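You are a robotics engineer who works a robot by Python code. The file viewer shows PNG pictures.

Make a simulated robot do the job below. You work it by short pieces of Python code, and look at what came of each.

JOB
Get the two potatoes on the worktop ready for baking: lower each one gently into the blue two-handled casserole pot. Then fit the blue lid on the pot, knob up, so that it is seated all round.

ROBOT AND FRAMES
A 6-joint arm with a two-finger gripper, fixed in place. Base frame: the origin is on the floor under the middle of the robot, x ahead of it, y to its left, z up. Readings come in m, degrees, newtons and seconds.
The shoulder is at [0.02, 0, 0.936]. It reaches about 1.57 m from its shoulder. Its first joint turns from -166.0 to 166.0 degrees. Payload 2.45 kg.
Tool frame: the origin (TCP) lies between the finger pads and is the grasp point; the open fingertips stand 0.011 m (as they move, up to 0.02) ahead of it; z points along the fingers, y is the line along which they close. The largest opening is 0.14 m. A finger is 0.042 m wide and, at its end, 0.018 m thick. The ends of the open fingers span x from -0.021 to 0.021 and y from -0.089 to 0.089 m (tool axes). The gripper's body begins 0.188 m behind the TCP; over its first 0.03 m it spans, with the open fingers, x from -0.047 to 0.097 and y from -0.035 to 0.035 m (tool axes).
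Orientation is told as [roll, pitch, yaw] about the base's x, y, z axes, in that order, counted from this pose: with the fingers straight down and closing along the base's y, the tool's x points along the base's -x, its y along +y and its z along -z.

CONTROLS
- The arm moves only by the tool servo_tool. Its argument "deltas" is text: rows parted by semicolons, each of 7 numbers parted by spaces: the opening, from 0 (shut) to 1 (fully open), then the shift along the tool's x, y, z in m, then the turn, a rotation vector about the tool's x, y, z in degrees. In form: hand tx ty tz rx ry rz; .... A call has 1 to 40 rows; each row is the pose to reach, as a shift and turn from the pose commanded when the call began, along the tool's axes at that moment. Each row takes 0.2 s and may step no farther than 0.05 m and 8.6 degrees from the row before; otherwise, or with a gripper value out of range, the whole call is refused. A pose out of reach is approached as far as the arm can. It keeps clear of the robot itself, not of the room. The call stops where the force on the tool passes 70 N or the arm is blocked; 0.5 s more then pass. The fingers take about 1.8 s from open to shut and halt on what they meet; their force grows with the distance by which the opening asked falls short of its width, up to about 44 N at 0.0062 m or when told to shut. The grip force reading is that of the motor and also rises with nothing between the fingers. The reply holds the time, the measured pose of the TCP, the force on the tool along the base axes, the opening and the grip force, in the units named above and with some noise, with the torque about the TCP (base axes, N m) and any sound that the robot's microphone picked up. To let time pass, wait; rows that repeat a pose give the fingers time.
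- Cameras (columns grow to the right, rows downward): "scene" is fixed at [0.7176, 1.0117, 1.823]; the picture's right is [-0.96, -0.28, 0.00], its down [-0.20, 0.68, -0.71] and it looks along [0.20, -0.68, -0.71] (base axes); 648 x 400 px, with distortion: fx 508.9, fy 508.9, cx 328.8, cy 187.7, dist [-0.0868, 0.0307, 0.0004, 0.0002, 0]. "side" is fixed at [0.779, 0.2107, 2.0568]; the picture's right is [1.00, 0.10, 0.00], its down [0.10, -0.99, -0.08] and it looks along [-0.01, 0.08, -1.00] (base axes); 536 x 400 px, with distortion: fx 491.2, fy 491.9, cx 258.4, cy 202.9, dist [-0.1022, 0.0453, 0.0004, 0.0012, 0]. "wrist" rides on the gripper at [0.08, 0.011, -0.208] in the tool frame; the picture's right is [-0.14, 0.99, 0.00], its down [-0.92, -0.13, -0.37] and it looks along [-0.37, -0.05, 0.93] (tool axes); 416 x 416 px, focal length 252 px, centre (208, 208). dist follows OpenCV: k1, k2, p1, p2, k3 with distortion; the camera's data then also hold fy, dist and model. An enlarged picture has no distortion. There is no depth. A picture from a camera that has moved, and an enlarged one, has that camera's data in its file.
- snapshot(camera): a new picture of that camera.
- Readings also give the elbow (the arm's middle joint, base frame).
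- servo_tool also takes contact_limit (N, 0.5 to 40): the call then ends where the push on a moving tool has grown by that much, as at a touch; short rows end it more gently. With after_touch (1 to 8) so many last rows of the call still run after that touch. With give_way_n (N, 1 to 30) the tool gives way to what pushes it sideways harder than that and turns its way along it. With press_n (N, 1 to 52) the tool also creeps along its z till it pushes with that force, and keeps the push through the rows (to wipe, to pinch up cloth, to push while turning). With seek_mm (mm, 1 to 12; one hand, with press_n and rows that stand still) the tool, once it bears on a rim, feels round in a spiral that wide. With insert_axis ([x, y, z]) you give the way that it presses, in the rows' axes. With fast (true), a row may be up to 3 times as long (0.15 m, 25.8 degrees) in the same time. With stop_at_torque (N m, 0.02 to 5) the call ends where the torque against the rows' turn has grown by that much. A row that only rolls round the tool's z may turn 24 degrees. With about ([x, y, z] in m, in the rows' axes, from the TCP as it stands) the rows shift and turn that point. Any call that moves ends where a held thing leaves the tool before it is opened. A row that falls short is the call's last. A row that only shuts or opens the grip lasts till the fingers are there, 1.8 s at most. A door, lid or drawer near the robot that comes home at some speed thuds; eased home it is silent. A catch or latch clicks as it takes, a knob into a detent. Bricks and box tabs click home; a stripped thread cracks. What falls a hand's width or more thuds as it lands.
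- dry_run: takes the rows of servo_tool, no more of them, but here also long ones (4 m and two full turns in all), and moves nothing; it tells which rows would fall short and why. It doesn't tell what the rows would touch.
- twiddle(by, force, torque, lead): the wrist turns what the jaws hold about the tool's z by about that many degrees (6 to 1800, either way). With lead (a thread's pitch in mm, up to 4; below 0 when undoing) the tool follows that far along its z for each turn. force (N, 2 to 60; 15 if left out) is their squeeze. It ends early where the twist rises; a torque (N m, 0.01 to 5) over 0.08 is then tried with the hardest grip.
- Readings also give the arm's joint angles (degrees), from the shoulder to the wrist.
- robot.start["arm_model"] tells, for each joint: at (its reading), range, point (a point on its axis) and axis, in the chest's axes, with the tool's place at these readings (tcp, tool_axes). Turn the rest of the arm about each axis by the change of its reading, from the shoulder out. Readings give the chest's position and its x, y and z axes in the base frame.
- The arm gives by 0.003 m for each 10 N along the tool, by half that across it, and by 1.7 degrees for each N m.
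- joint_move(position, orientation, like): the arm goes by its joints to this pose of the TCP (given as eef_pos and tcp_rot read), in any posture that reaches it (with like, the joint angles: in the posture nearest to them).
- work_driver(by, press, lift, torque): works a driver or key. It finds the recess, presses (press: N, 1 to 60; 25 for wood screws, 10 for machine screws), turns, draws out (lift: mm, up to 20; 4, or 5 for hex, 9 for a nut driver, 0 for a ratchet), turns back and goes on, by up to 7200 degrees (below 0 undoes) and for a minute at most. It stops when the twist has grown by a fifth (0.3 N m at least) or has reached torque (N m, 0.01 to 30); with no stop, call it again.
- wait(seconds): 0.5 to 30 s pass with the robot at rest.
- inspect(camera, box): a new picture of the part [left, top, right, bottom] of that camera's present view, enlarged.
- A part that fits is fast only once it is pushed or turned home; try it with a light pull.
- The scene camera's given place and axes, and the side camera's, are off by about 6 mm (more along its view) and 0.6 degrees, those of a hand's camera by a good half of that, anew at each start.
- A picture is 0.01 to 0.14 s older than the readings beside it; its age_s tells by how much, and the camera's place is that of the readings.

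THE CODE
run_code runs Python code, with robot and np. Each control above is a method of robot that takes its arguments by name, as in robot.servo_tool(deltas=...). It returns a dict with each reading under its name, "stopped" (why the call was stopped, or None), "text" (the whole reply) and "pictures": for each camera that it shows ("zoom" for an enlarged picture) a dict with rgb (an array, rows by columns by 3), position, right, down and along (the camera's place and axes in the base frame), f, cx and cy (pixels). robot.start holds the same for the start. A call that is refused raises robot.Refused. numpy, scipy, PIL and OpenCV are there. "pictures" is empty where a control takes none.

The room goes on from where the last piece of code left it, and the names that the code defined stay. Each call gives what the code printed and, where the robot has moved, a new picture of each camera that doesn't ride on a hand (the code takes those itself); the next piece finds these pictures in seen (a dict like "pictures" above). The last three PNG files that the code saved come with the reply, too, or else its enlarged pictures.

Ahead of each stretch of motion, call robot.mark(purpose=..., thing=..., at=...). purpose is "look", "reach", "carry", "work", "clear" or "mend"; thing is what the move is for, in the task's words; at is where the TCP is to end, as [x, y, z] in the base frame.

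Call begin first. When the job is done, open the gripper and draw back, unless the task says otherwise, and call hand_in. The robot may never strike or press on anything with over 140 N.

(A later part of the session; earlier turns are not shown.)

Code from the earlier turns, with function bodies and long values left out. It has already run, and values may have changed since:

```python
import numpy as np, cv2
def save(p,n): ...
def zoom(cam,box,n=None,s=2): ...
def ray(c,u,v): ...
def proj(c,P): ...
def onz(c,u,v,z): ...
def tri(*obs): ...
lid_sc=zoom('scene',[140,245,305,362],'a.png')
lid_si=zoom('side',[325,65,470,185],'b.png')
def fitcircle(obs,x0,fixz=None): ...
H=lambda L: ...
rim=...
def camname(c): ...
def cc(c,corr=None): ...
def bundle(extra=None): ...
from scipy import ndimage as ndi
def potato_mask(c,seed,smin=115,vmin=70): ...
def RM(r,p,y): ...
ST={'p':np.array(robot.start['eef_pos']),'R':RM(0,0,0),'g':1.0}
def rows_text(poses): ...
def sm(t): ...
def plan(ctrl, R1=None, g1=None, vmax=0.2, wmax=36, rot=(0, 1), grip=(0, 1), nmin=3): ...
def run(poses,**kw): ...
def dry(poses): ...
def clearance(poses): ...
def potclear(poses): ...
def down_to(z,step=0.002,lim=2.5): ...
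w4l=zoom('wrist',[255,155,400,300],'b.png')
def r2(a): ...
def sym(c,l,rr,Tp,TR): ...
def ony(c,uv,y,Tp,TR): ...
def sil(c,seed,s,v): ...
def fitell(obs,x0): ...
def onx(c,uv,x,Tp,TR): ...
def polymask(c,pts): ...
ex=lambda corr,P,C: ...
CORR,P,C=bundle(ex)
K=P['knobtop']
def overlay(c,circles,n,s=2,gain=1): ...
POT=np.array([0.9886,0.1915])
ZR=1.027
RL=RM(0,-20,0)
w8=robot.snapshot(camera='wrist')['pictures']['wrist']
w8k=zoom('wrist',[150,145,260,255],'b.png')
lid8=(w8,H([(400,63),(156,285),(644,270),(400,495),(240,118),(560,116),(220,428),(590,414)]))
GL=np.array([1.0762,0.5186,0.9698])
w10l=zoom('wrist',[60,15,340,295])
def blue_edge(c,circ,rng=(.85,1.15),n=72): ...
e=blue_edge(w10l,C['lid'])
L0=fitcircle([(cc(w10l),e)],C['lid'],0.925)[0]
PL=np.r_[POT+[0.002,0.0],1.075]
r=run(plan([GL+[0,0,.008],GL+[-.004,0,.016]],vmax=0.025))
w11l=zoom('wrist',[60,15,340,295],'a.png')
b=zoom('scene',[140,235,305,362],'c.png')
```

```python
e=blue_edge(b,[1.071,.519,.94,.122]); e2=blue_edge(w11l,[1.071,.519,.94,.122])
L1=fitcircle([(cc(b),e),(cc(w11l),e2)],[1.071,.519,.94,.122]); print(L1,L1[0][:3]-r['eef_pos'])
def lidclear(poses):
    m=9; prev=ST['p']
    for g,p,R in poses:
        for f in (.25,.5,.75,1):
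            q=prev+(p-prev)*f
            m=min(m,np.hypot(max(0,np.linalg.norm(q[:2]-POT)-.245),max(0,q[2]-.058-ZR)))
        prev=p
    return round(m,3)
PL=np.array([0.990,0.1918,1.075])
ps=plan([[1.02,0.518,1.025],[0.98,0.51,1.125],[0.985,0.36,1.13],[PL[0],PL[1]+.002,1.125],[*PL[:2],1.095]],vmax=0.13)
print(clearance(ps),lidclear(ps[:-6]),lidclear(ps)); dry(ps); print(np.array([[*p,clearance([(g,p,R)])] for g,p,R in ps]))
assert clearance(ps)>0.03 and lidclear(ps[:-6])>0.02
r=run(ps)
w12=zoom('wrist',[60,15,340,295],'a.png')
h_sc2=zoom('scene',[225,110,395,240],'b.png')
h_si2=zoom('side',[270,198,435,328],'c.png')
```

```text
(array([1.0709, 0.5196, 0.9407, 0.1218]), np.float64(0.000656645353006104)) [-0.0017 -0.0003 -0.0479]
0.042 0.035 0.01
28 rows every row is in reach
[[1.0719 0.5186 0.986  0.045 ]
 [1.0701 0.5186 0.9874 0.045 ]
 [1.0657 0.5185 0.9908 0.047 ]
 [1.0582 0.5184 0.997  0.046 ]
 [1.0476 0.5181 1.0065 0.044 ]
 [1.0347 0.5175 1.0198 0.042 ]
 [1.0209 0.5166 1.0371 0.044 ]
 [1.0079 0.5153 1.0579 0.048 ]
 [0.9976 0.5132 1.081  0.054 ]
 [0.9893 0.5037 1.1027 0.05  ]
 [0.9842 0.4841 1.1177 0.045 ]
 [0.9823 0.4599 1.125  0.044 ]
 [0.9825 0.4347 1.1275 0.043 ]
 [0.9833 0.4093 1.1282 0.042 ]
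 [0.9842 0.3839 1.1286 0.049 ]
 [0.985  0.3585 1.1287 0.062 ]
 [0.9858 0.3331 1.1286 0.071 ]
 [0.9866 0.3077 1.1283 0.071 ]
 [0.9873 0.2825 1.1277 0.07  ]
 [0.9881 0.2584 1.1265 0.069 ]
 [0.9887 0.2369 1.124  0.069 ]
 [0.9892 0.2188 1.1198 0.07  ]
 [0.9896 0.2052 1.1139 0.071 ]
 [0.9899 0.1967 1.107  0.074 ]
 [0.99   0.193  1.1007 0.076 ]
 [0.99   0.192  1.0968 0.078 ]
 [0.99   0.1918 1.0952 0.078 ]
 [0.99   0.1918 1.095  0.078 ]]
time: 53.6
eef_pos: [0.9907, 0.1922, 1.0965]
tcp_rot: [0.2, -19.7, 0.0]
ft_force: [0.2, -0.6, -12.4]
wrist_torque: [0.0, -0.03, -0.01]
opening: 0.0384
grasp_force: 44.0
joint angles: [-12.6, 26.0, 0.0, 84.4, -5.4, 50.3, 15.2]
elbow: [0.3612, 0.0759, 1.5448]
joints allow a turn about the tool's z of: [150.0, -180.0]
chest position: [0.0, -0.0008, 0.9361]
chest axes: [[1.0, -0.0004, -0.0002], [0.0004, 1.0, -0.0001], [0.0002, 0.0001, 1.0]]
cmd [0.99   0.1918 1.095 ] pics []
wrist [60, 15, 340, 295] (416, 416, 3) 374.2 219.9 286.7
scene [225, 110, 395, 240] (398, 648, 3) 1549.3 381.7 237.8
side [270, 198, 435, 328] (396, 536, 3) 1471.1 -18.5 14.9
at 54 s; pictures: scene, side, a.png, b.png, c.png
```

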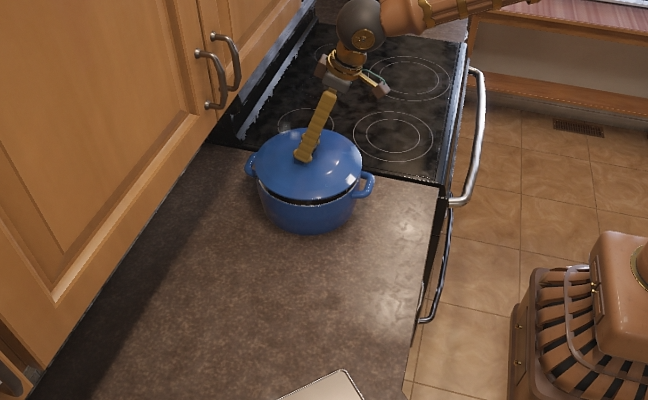

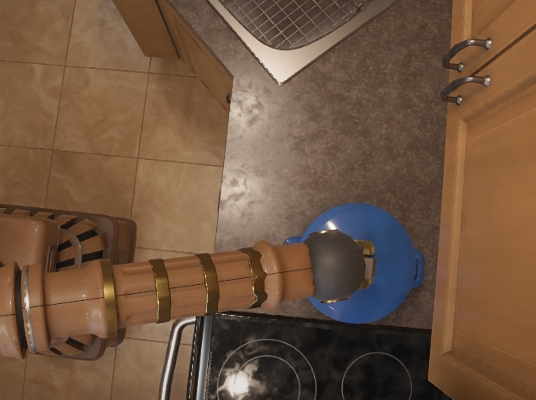

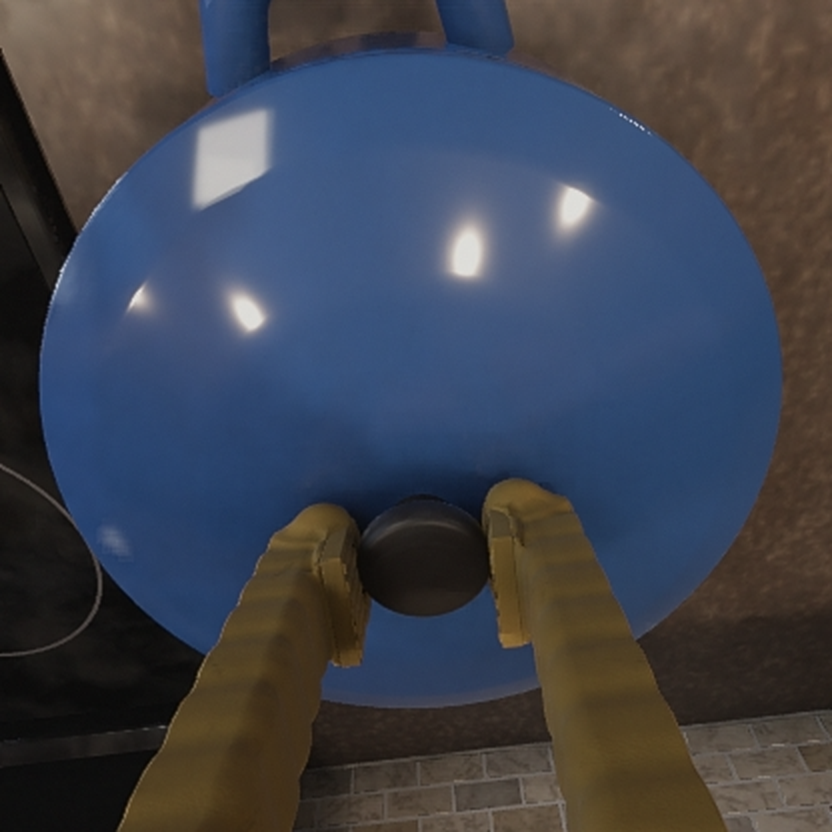

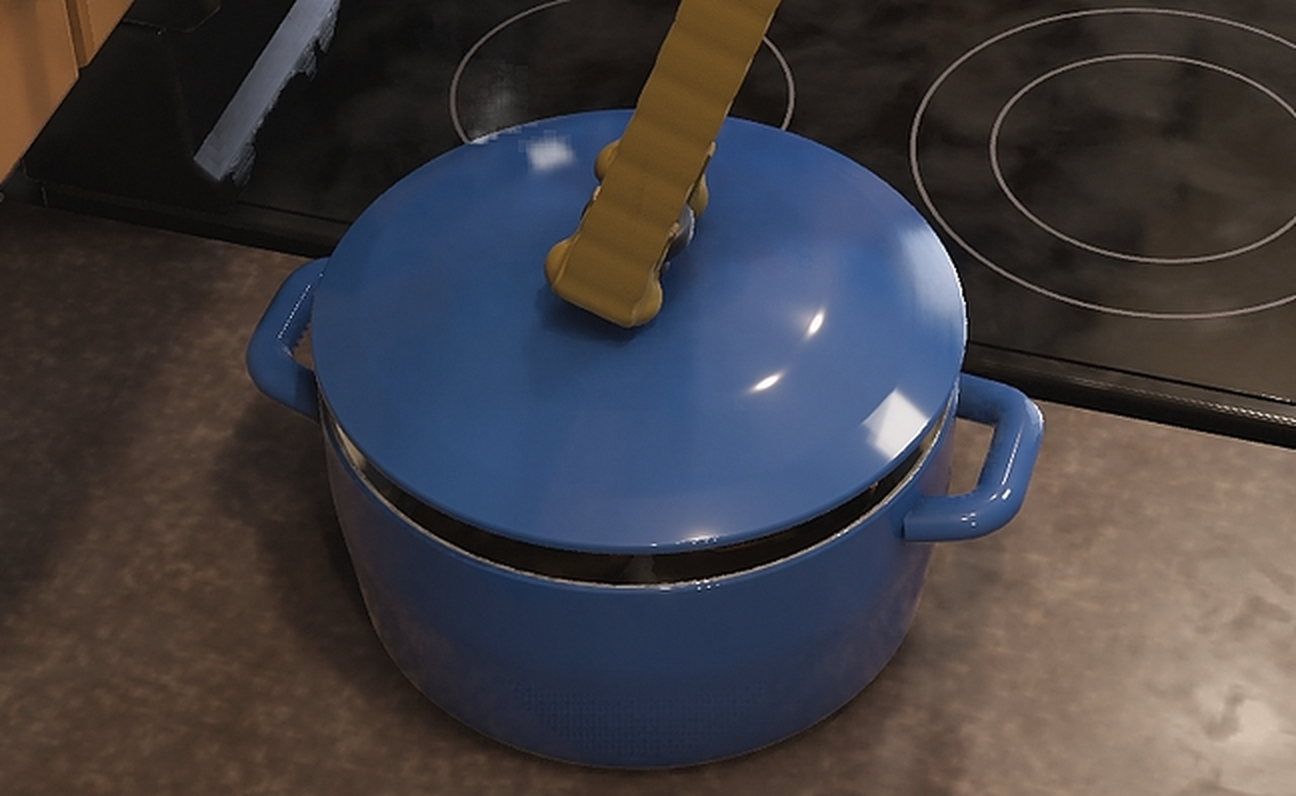

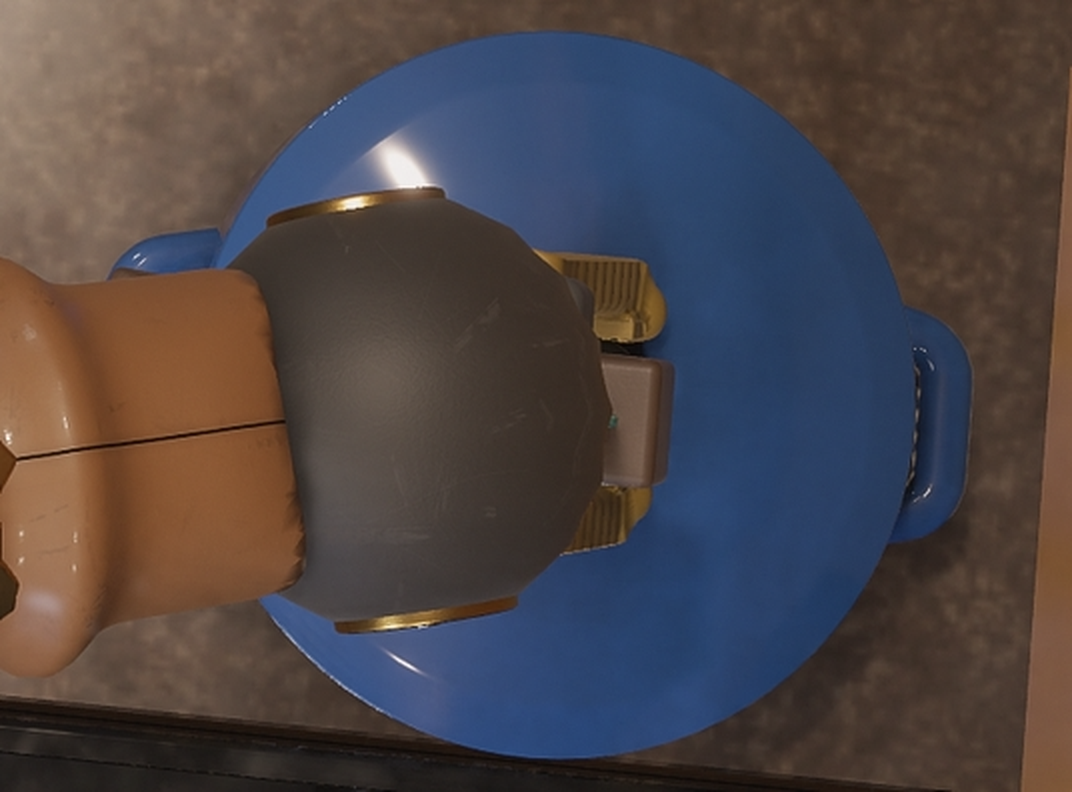

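```python
g=[.989,.192,1.049,.122]
e_si=blue_edge(h_si2,g); e_sc=blue_edge(h_sc2,g); e_sc=e_sc[e_sc[:,1]<125]
e_sc=np.r_[e_sc,H([(313,330),(967,320),(630,552),(400,484),(880,477)])]
rim_c=fitcircle([(cc(c),p) for c,p in rim[:2]],C['rim']); print('rim',rim_c, fitcircle([(cc(rim[1][0]),rim[1][1])],C['rim'],rim_c[0][2]))
q=np.array([onz(cc(h_si2),u,v,1.049)[:2] for u,v in e_si]); e_si=e_si[np.abs(np.linalg.norm(q-g[:2],axis=1)-.122)<.004]
L2=fitcircle([(cc(h_si2),e_si),(cc(h_sc2),e_sc)],g); print('lid',L2,len(e_si),fitcircle([(cc(h_si2),e_si)],g,L2[0][2]))
overlay(h_si2,[L2[0],(*rim_c[0][:2],L2[0][2],L2[0][3])],'a.png'); overlay(h_sc2,[L2[0],rim_c[0]],'b.png')
```

```text
rim (array([0.9884, 0.1918, 1.0269, 0.1196]), np.float64(0.000514087677555938)) (array([0.9888, 0.1918, 1.0269, 0.1194]), np.float64(0.00037445791145191863))
lid (array([0.9881, 0.1918, 1.0514, 0.122 ]), np.float64(0.000615842136424977)) 52 (array([0.9879, 0.1918, 1.0514, 0.1219]), np.float64(0.00019004531653887878))
at 54 s; pictures: a.png, b.png
```

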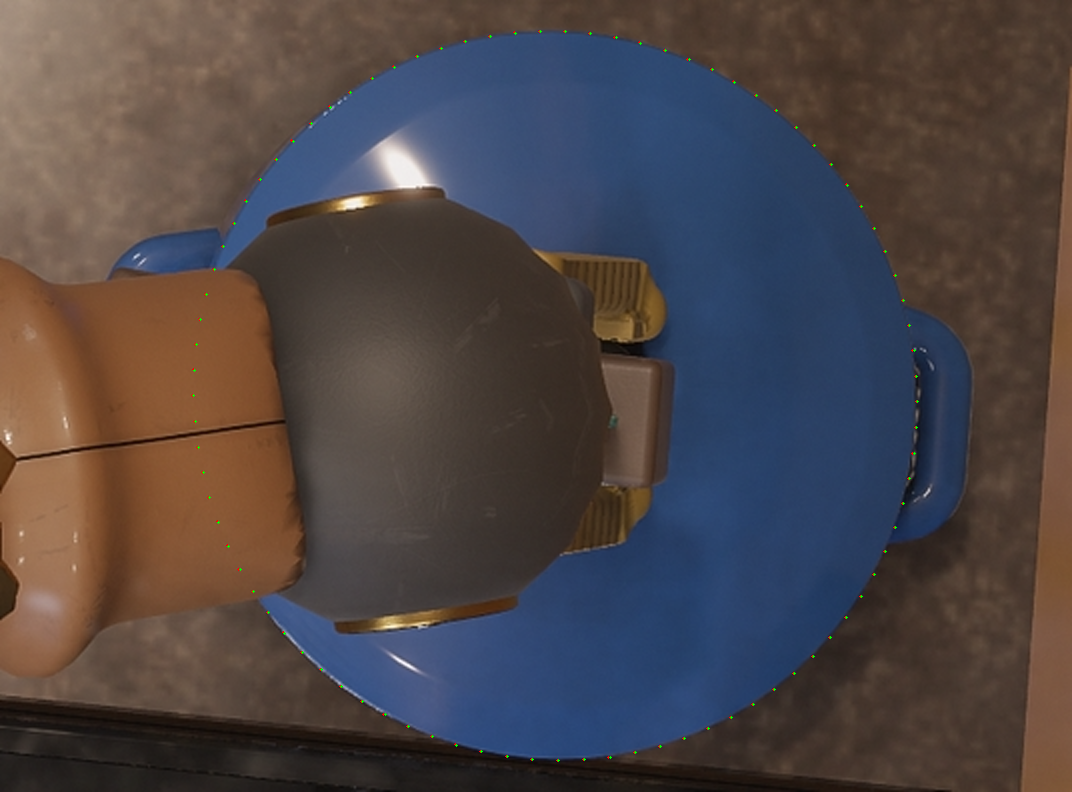

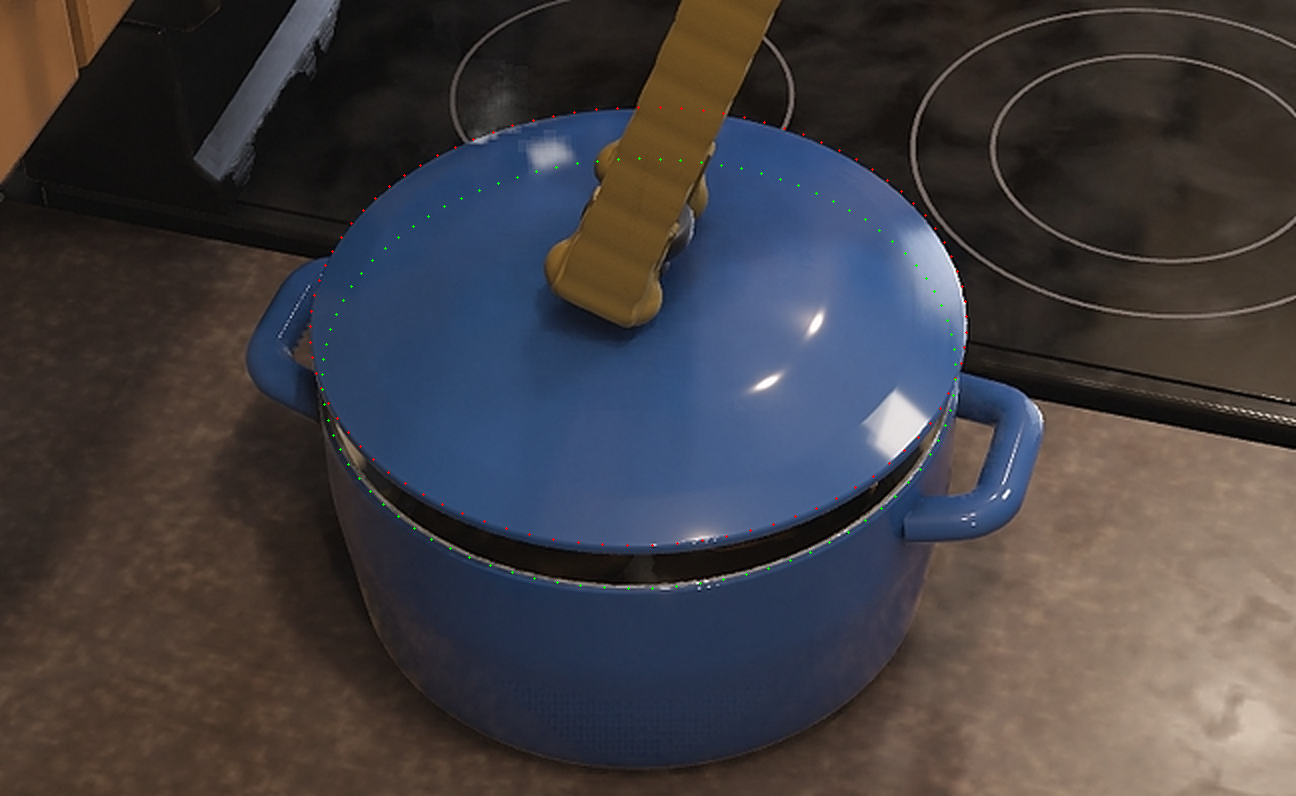

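```python
zs=list(np.arange(1.092,1.079,-.003))+list(np.arange(1.078,1.0665,-.0015))
r=run([(0,np.array([0.9904,0.1918,z]),RL) for z in zs],contact_limit=12)
w13=zoom('wrist',[60,15,340,295],'a.png')
h_sc3=zoom('scene',[225,110,395,240],'b.png')
h_si3=zoom('side',[270,198,435,328],'c.png')
```

```text
STOPPED stopped in row 12: the force on the tool changed by as much as was asked; the commanded pose now lies on the row's line, as far along as the tool got
time: 56.6
eef_pos: [0.9895, 0.1928, 1.0767]
tcp_rot: [0.2, -19.7, -0.1]
ft_force: [-0.6, -0.7, -10.7]
wrist_torque: [0.01, 0.04, 0.04]
opening: 0.0384
grasp_force: 43.8
joint angles: [-12.5, 26.4, 0.0, 85.8, -5.4, 48.6, 15.4]
elbow: [0.3672, 0.0753, 1.5431]
joints allow a turn about the tool's z of: [150.0, -180.0]
chest position: [0.0, -0.0008, 0.9361]
chest axes: [[1.0, -0.0004, -0.0002], [0.0004, 1.0, -0.0001], [0.0002, 0.0001, 1.0]]
stopped in row 12: the force on the tool changed by as much as was asked; the commanded pose now lies on the row's line, as far along as the tool got
cmd [0.9895 0.1928 1.0767] pics []
wrist [60, 15, 340, 295] (416, 416, 3) 374.2 219.9 286.7
scene [225, 110, 395, 240] (398, 648, 3) 1549.3 381.7 237.8
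side [270, 198, 435, 328] (396, 536, 3) 1471.1 -18.5 14.9
at 57 s; pictures: scene, side, a.png, b.png, c.png
```

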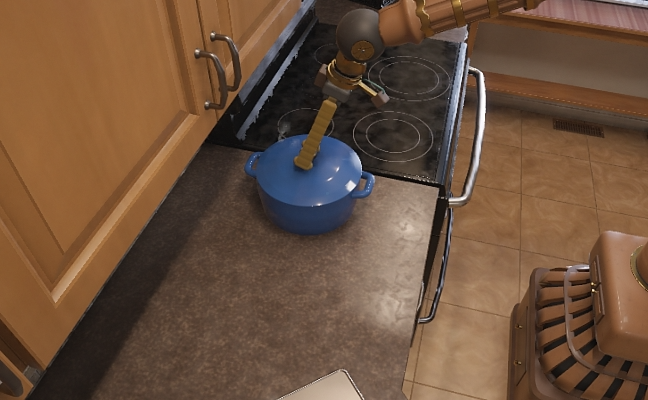

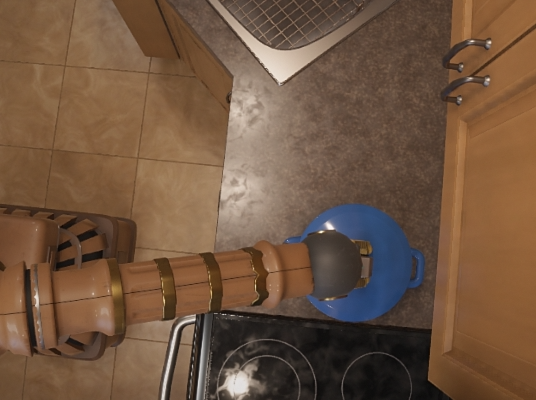

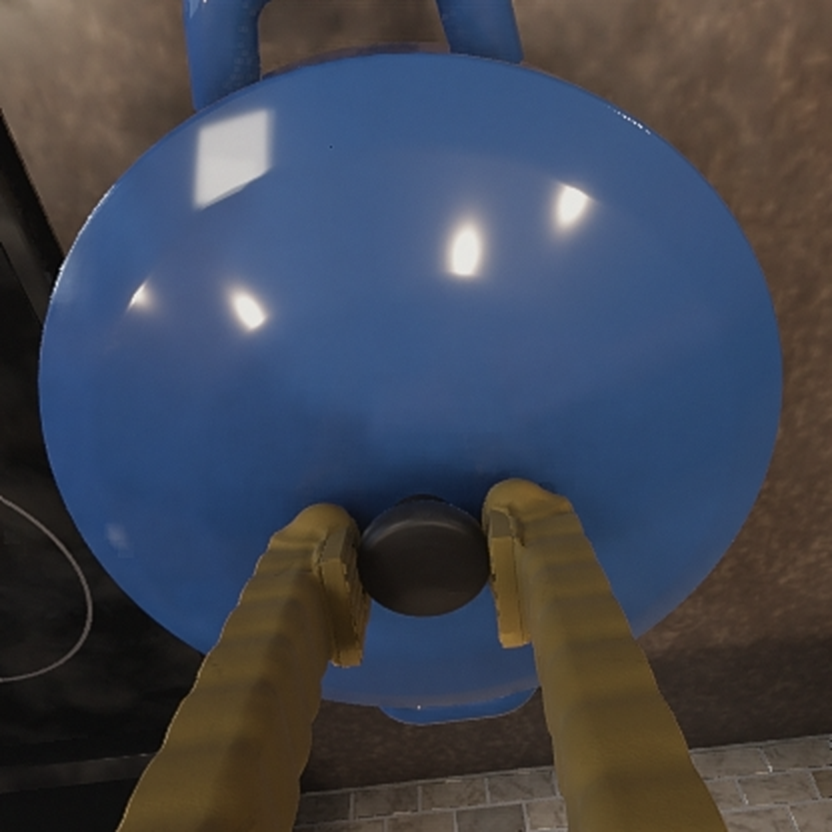

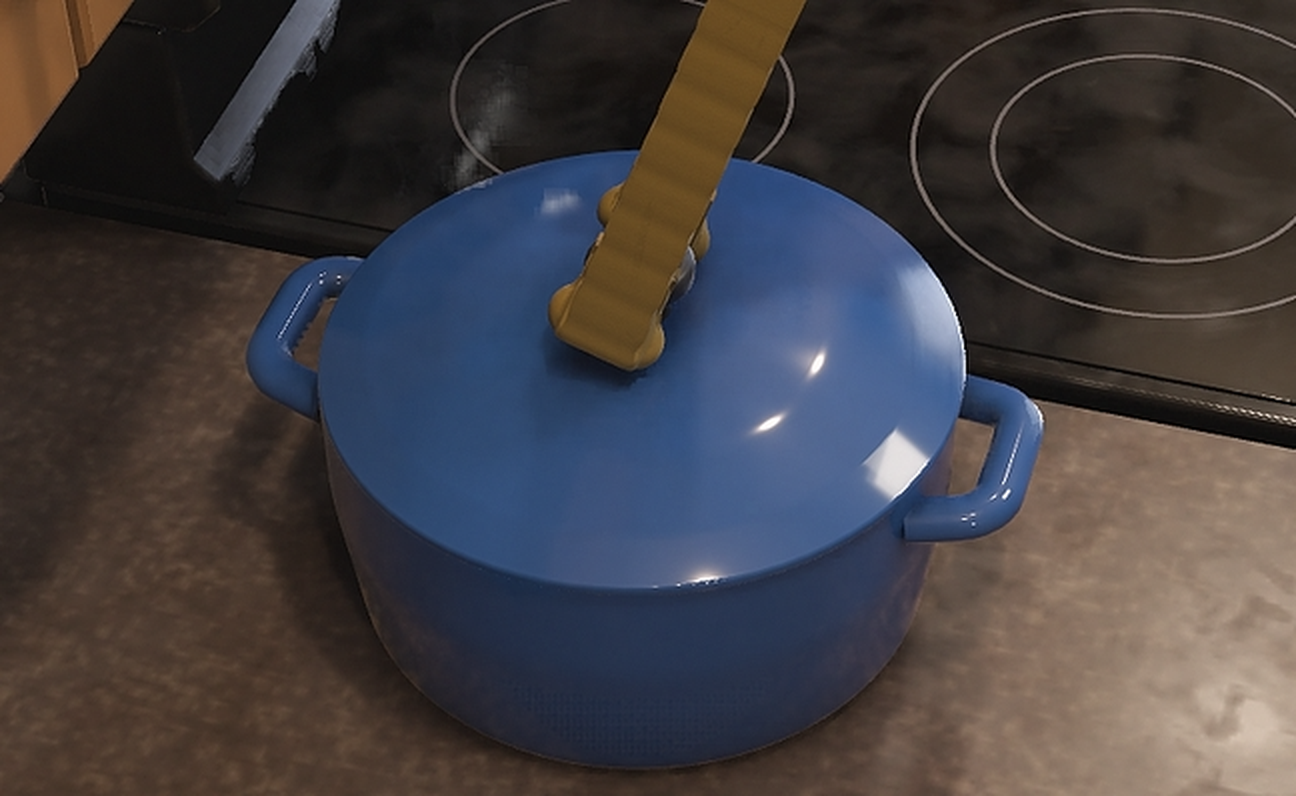

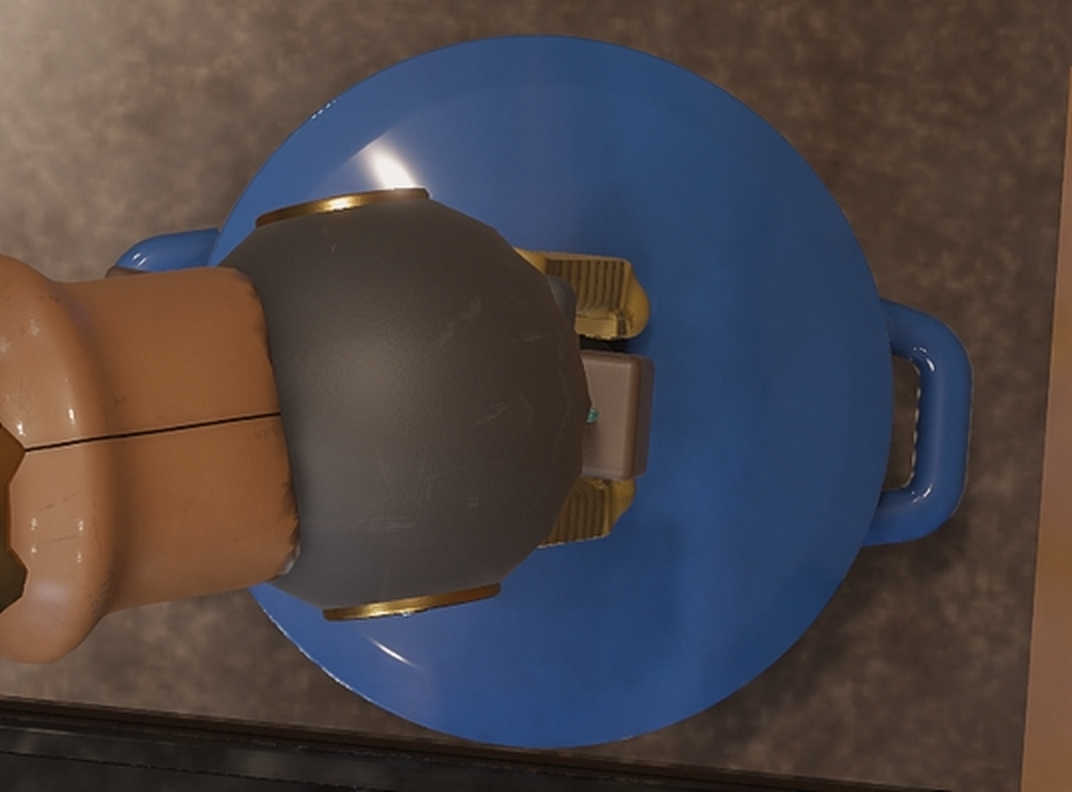

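```python
ST['p']=np.array([0.9904,0.1918,1.076])
end=np.array([0.82,0.195,1.20])
robot.mark(purpose='clear',thing='blue lid',at=end.tolist())
p0=ST['p'].copy(); p1=p0+[0,0,-.0015]
ps0=[(0,p1,RL),(0.07/0.14,p1,RL)]
ST['p']=p1; ST['g']=0.5
ps=plan([p1-0.08*RL[:,2],end],g1=1.0,vmax=0.18,grip=(.1,.8)); ST['p']=p0
print(clearance(ps))
r=run(ps0+ps)
f_w=zoom('wrist',[120,180,310,370],'a.png')
f_sc=zoom('scene',[225,110,395,240],'b.png')
f_si=zoom('side',[270,198,435,328],'c.png')
```

```text
0.084
time: 60.0
eef_pos: [0.8199, 0.1943, 1.2004]
tcp_rot: [0.2, -20.0, 0.1]
ft_force: [-0.1, -0.4, 0.2]
wrist_torque: [-0.01, 0.04, 0.0]
opening: 0.1396
grasp_force: 0.1
joint angles: [-15.6, 10.7, 0.0, 96.2, -6.4, 54.0, 18.5]
elbow: [0.1883, 0.046, 1.6139]
joints allow a turn about the tool's z of: [150.0, -190.0]
chest position: [-0.0001, -0.0009, 0.9361]
chest axes: [[1.0, -0.0004, -0.0001], [0.0004, 1.0, 0.0], [0.0001, 0.0, 1.0]]
cmd [0.82  0.195 1.2  ] pics []
wrist [120, 180, 310, 370] (416, 416, 3) 551.5 192.7 61.3
scene [225, 110, 395, 240] (398, 648, 3) 1549.3 381.7 237.8
side [270, 198, 435, 328] (396, 536, 3) 1471.1 -18.5 14.9
at 60 s; pictures: scene, side, a.png, b.png, c.png
```

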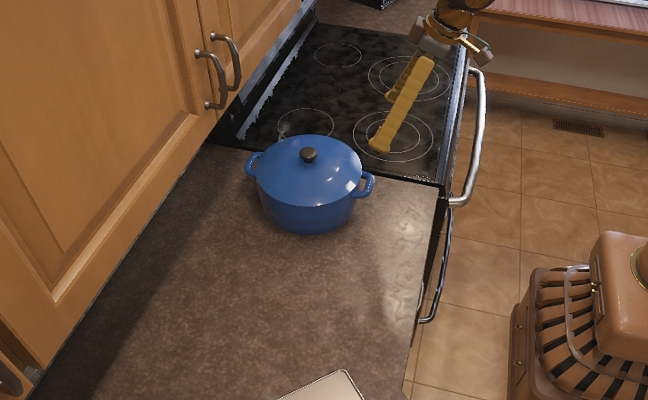

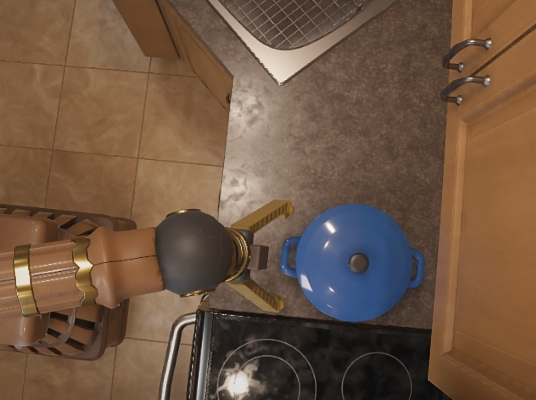

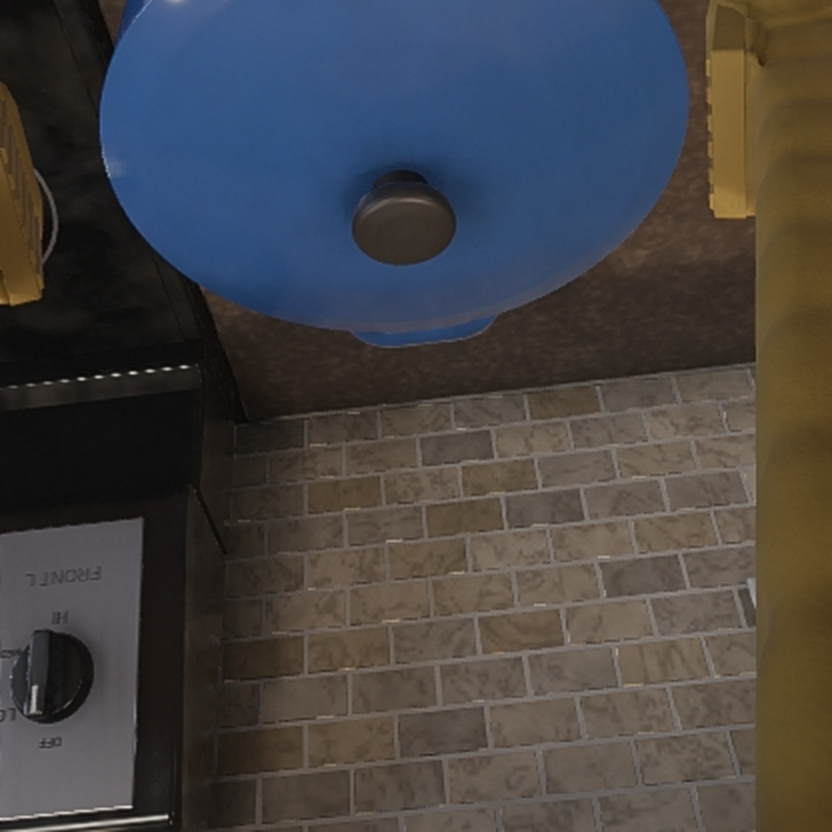

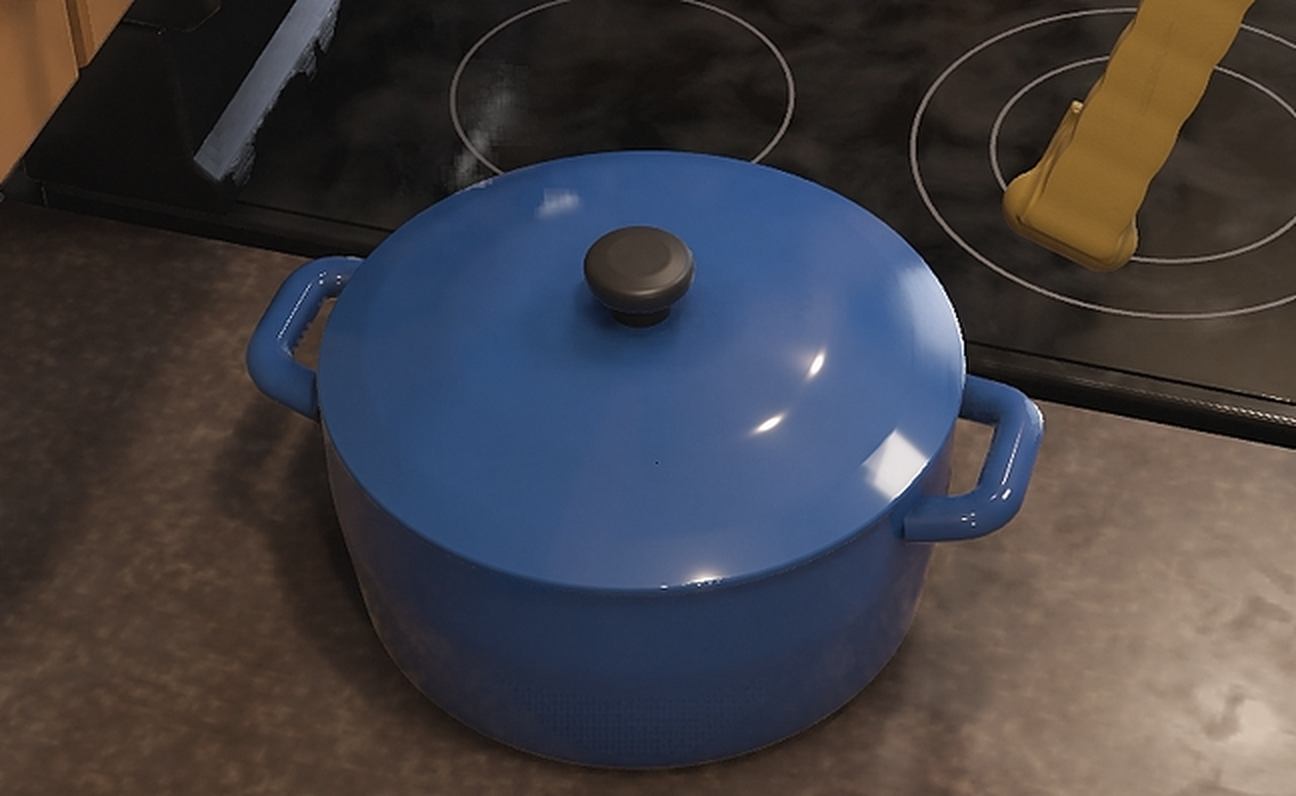

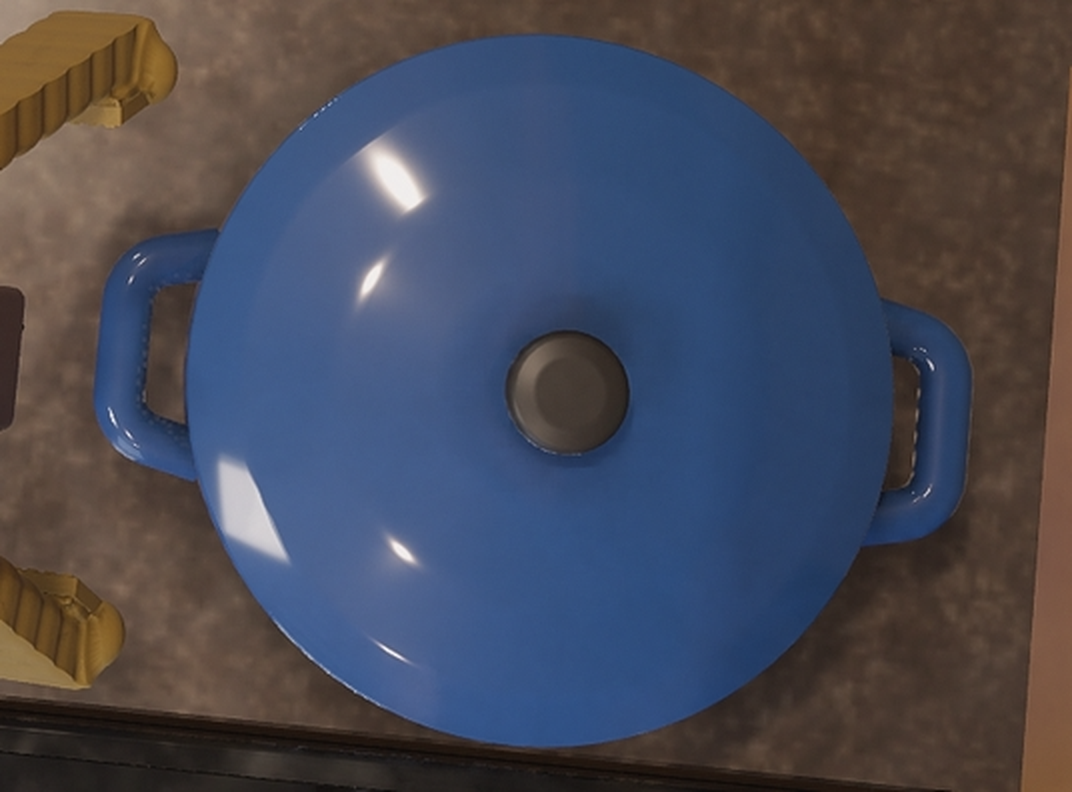

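```python
g=[.988,.192,1.03,.122]
e_si=blue_edge(f_si,g); q=np.array([onz(cc(f_si),u,v,1.03)[:2] for u,v in e_si]); e_si=e_si[np.abs(np.linalg.norm(q-g[:2],axis=1)-.122)<.003]
e_sc=blue_edge(f_sc,g); e_sc=np.r_[e_sc[e_sc[:,1]<122],H([(318,370),(966,360),(630,590)])]
Lf=fitcircle([(cc(f_si),e_si),(cc(f_sc),e_sc)],g); print('lid',Lf,'rim',rim_c[0])
kt=tri((cc(f_sc),638/2,257/2),(cc(f_si),569/2,392/2)); print('knob top',kt,'minus lid',kt[0]-Lf[0][:3])
z=zoom('wrist',[125,105,305,285],'a.png')
```

```text
lid (array([0.9872, 0.1923, 1.031 , 0.1219]), np.float64(0.0005146477068478509)) rim [0.9884 0.1918 1.0269 0.1196]
knob top (array([0.9874, 0.1929, 1.0784]), [0.0003, 0.0003]) minus lid [0.0002 0.0006 0.0473]
wrist [125, 105, 305, 285] (416, 416, 3) 582.1 191.8 238.0
at 60 s; pictures: a.png
```

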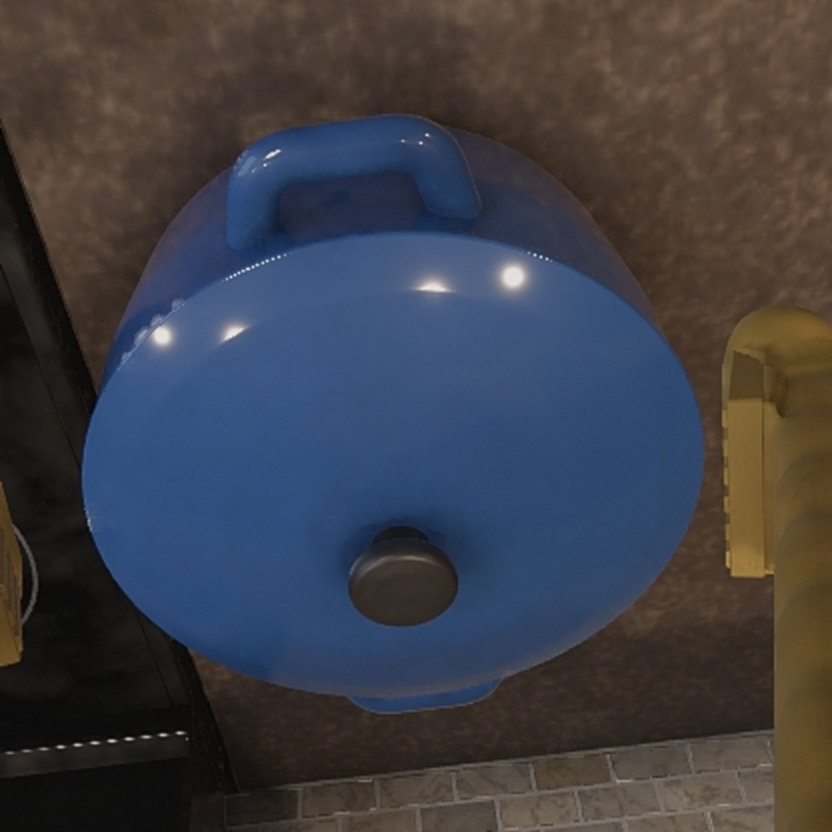

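Request:
hand_in()

```text
Handed in.
```

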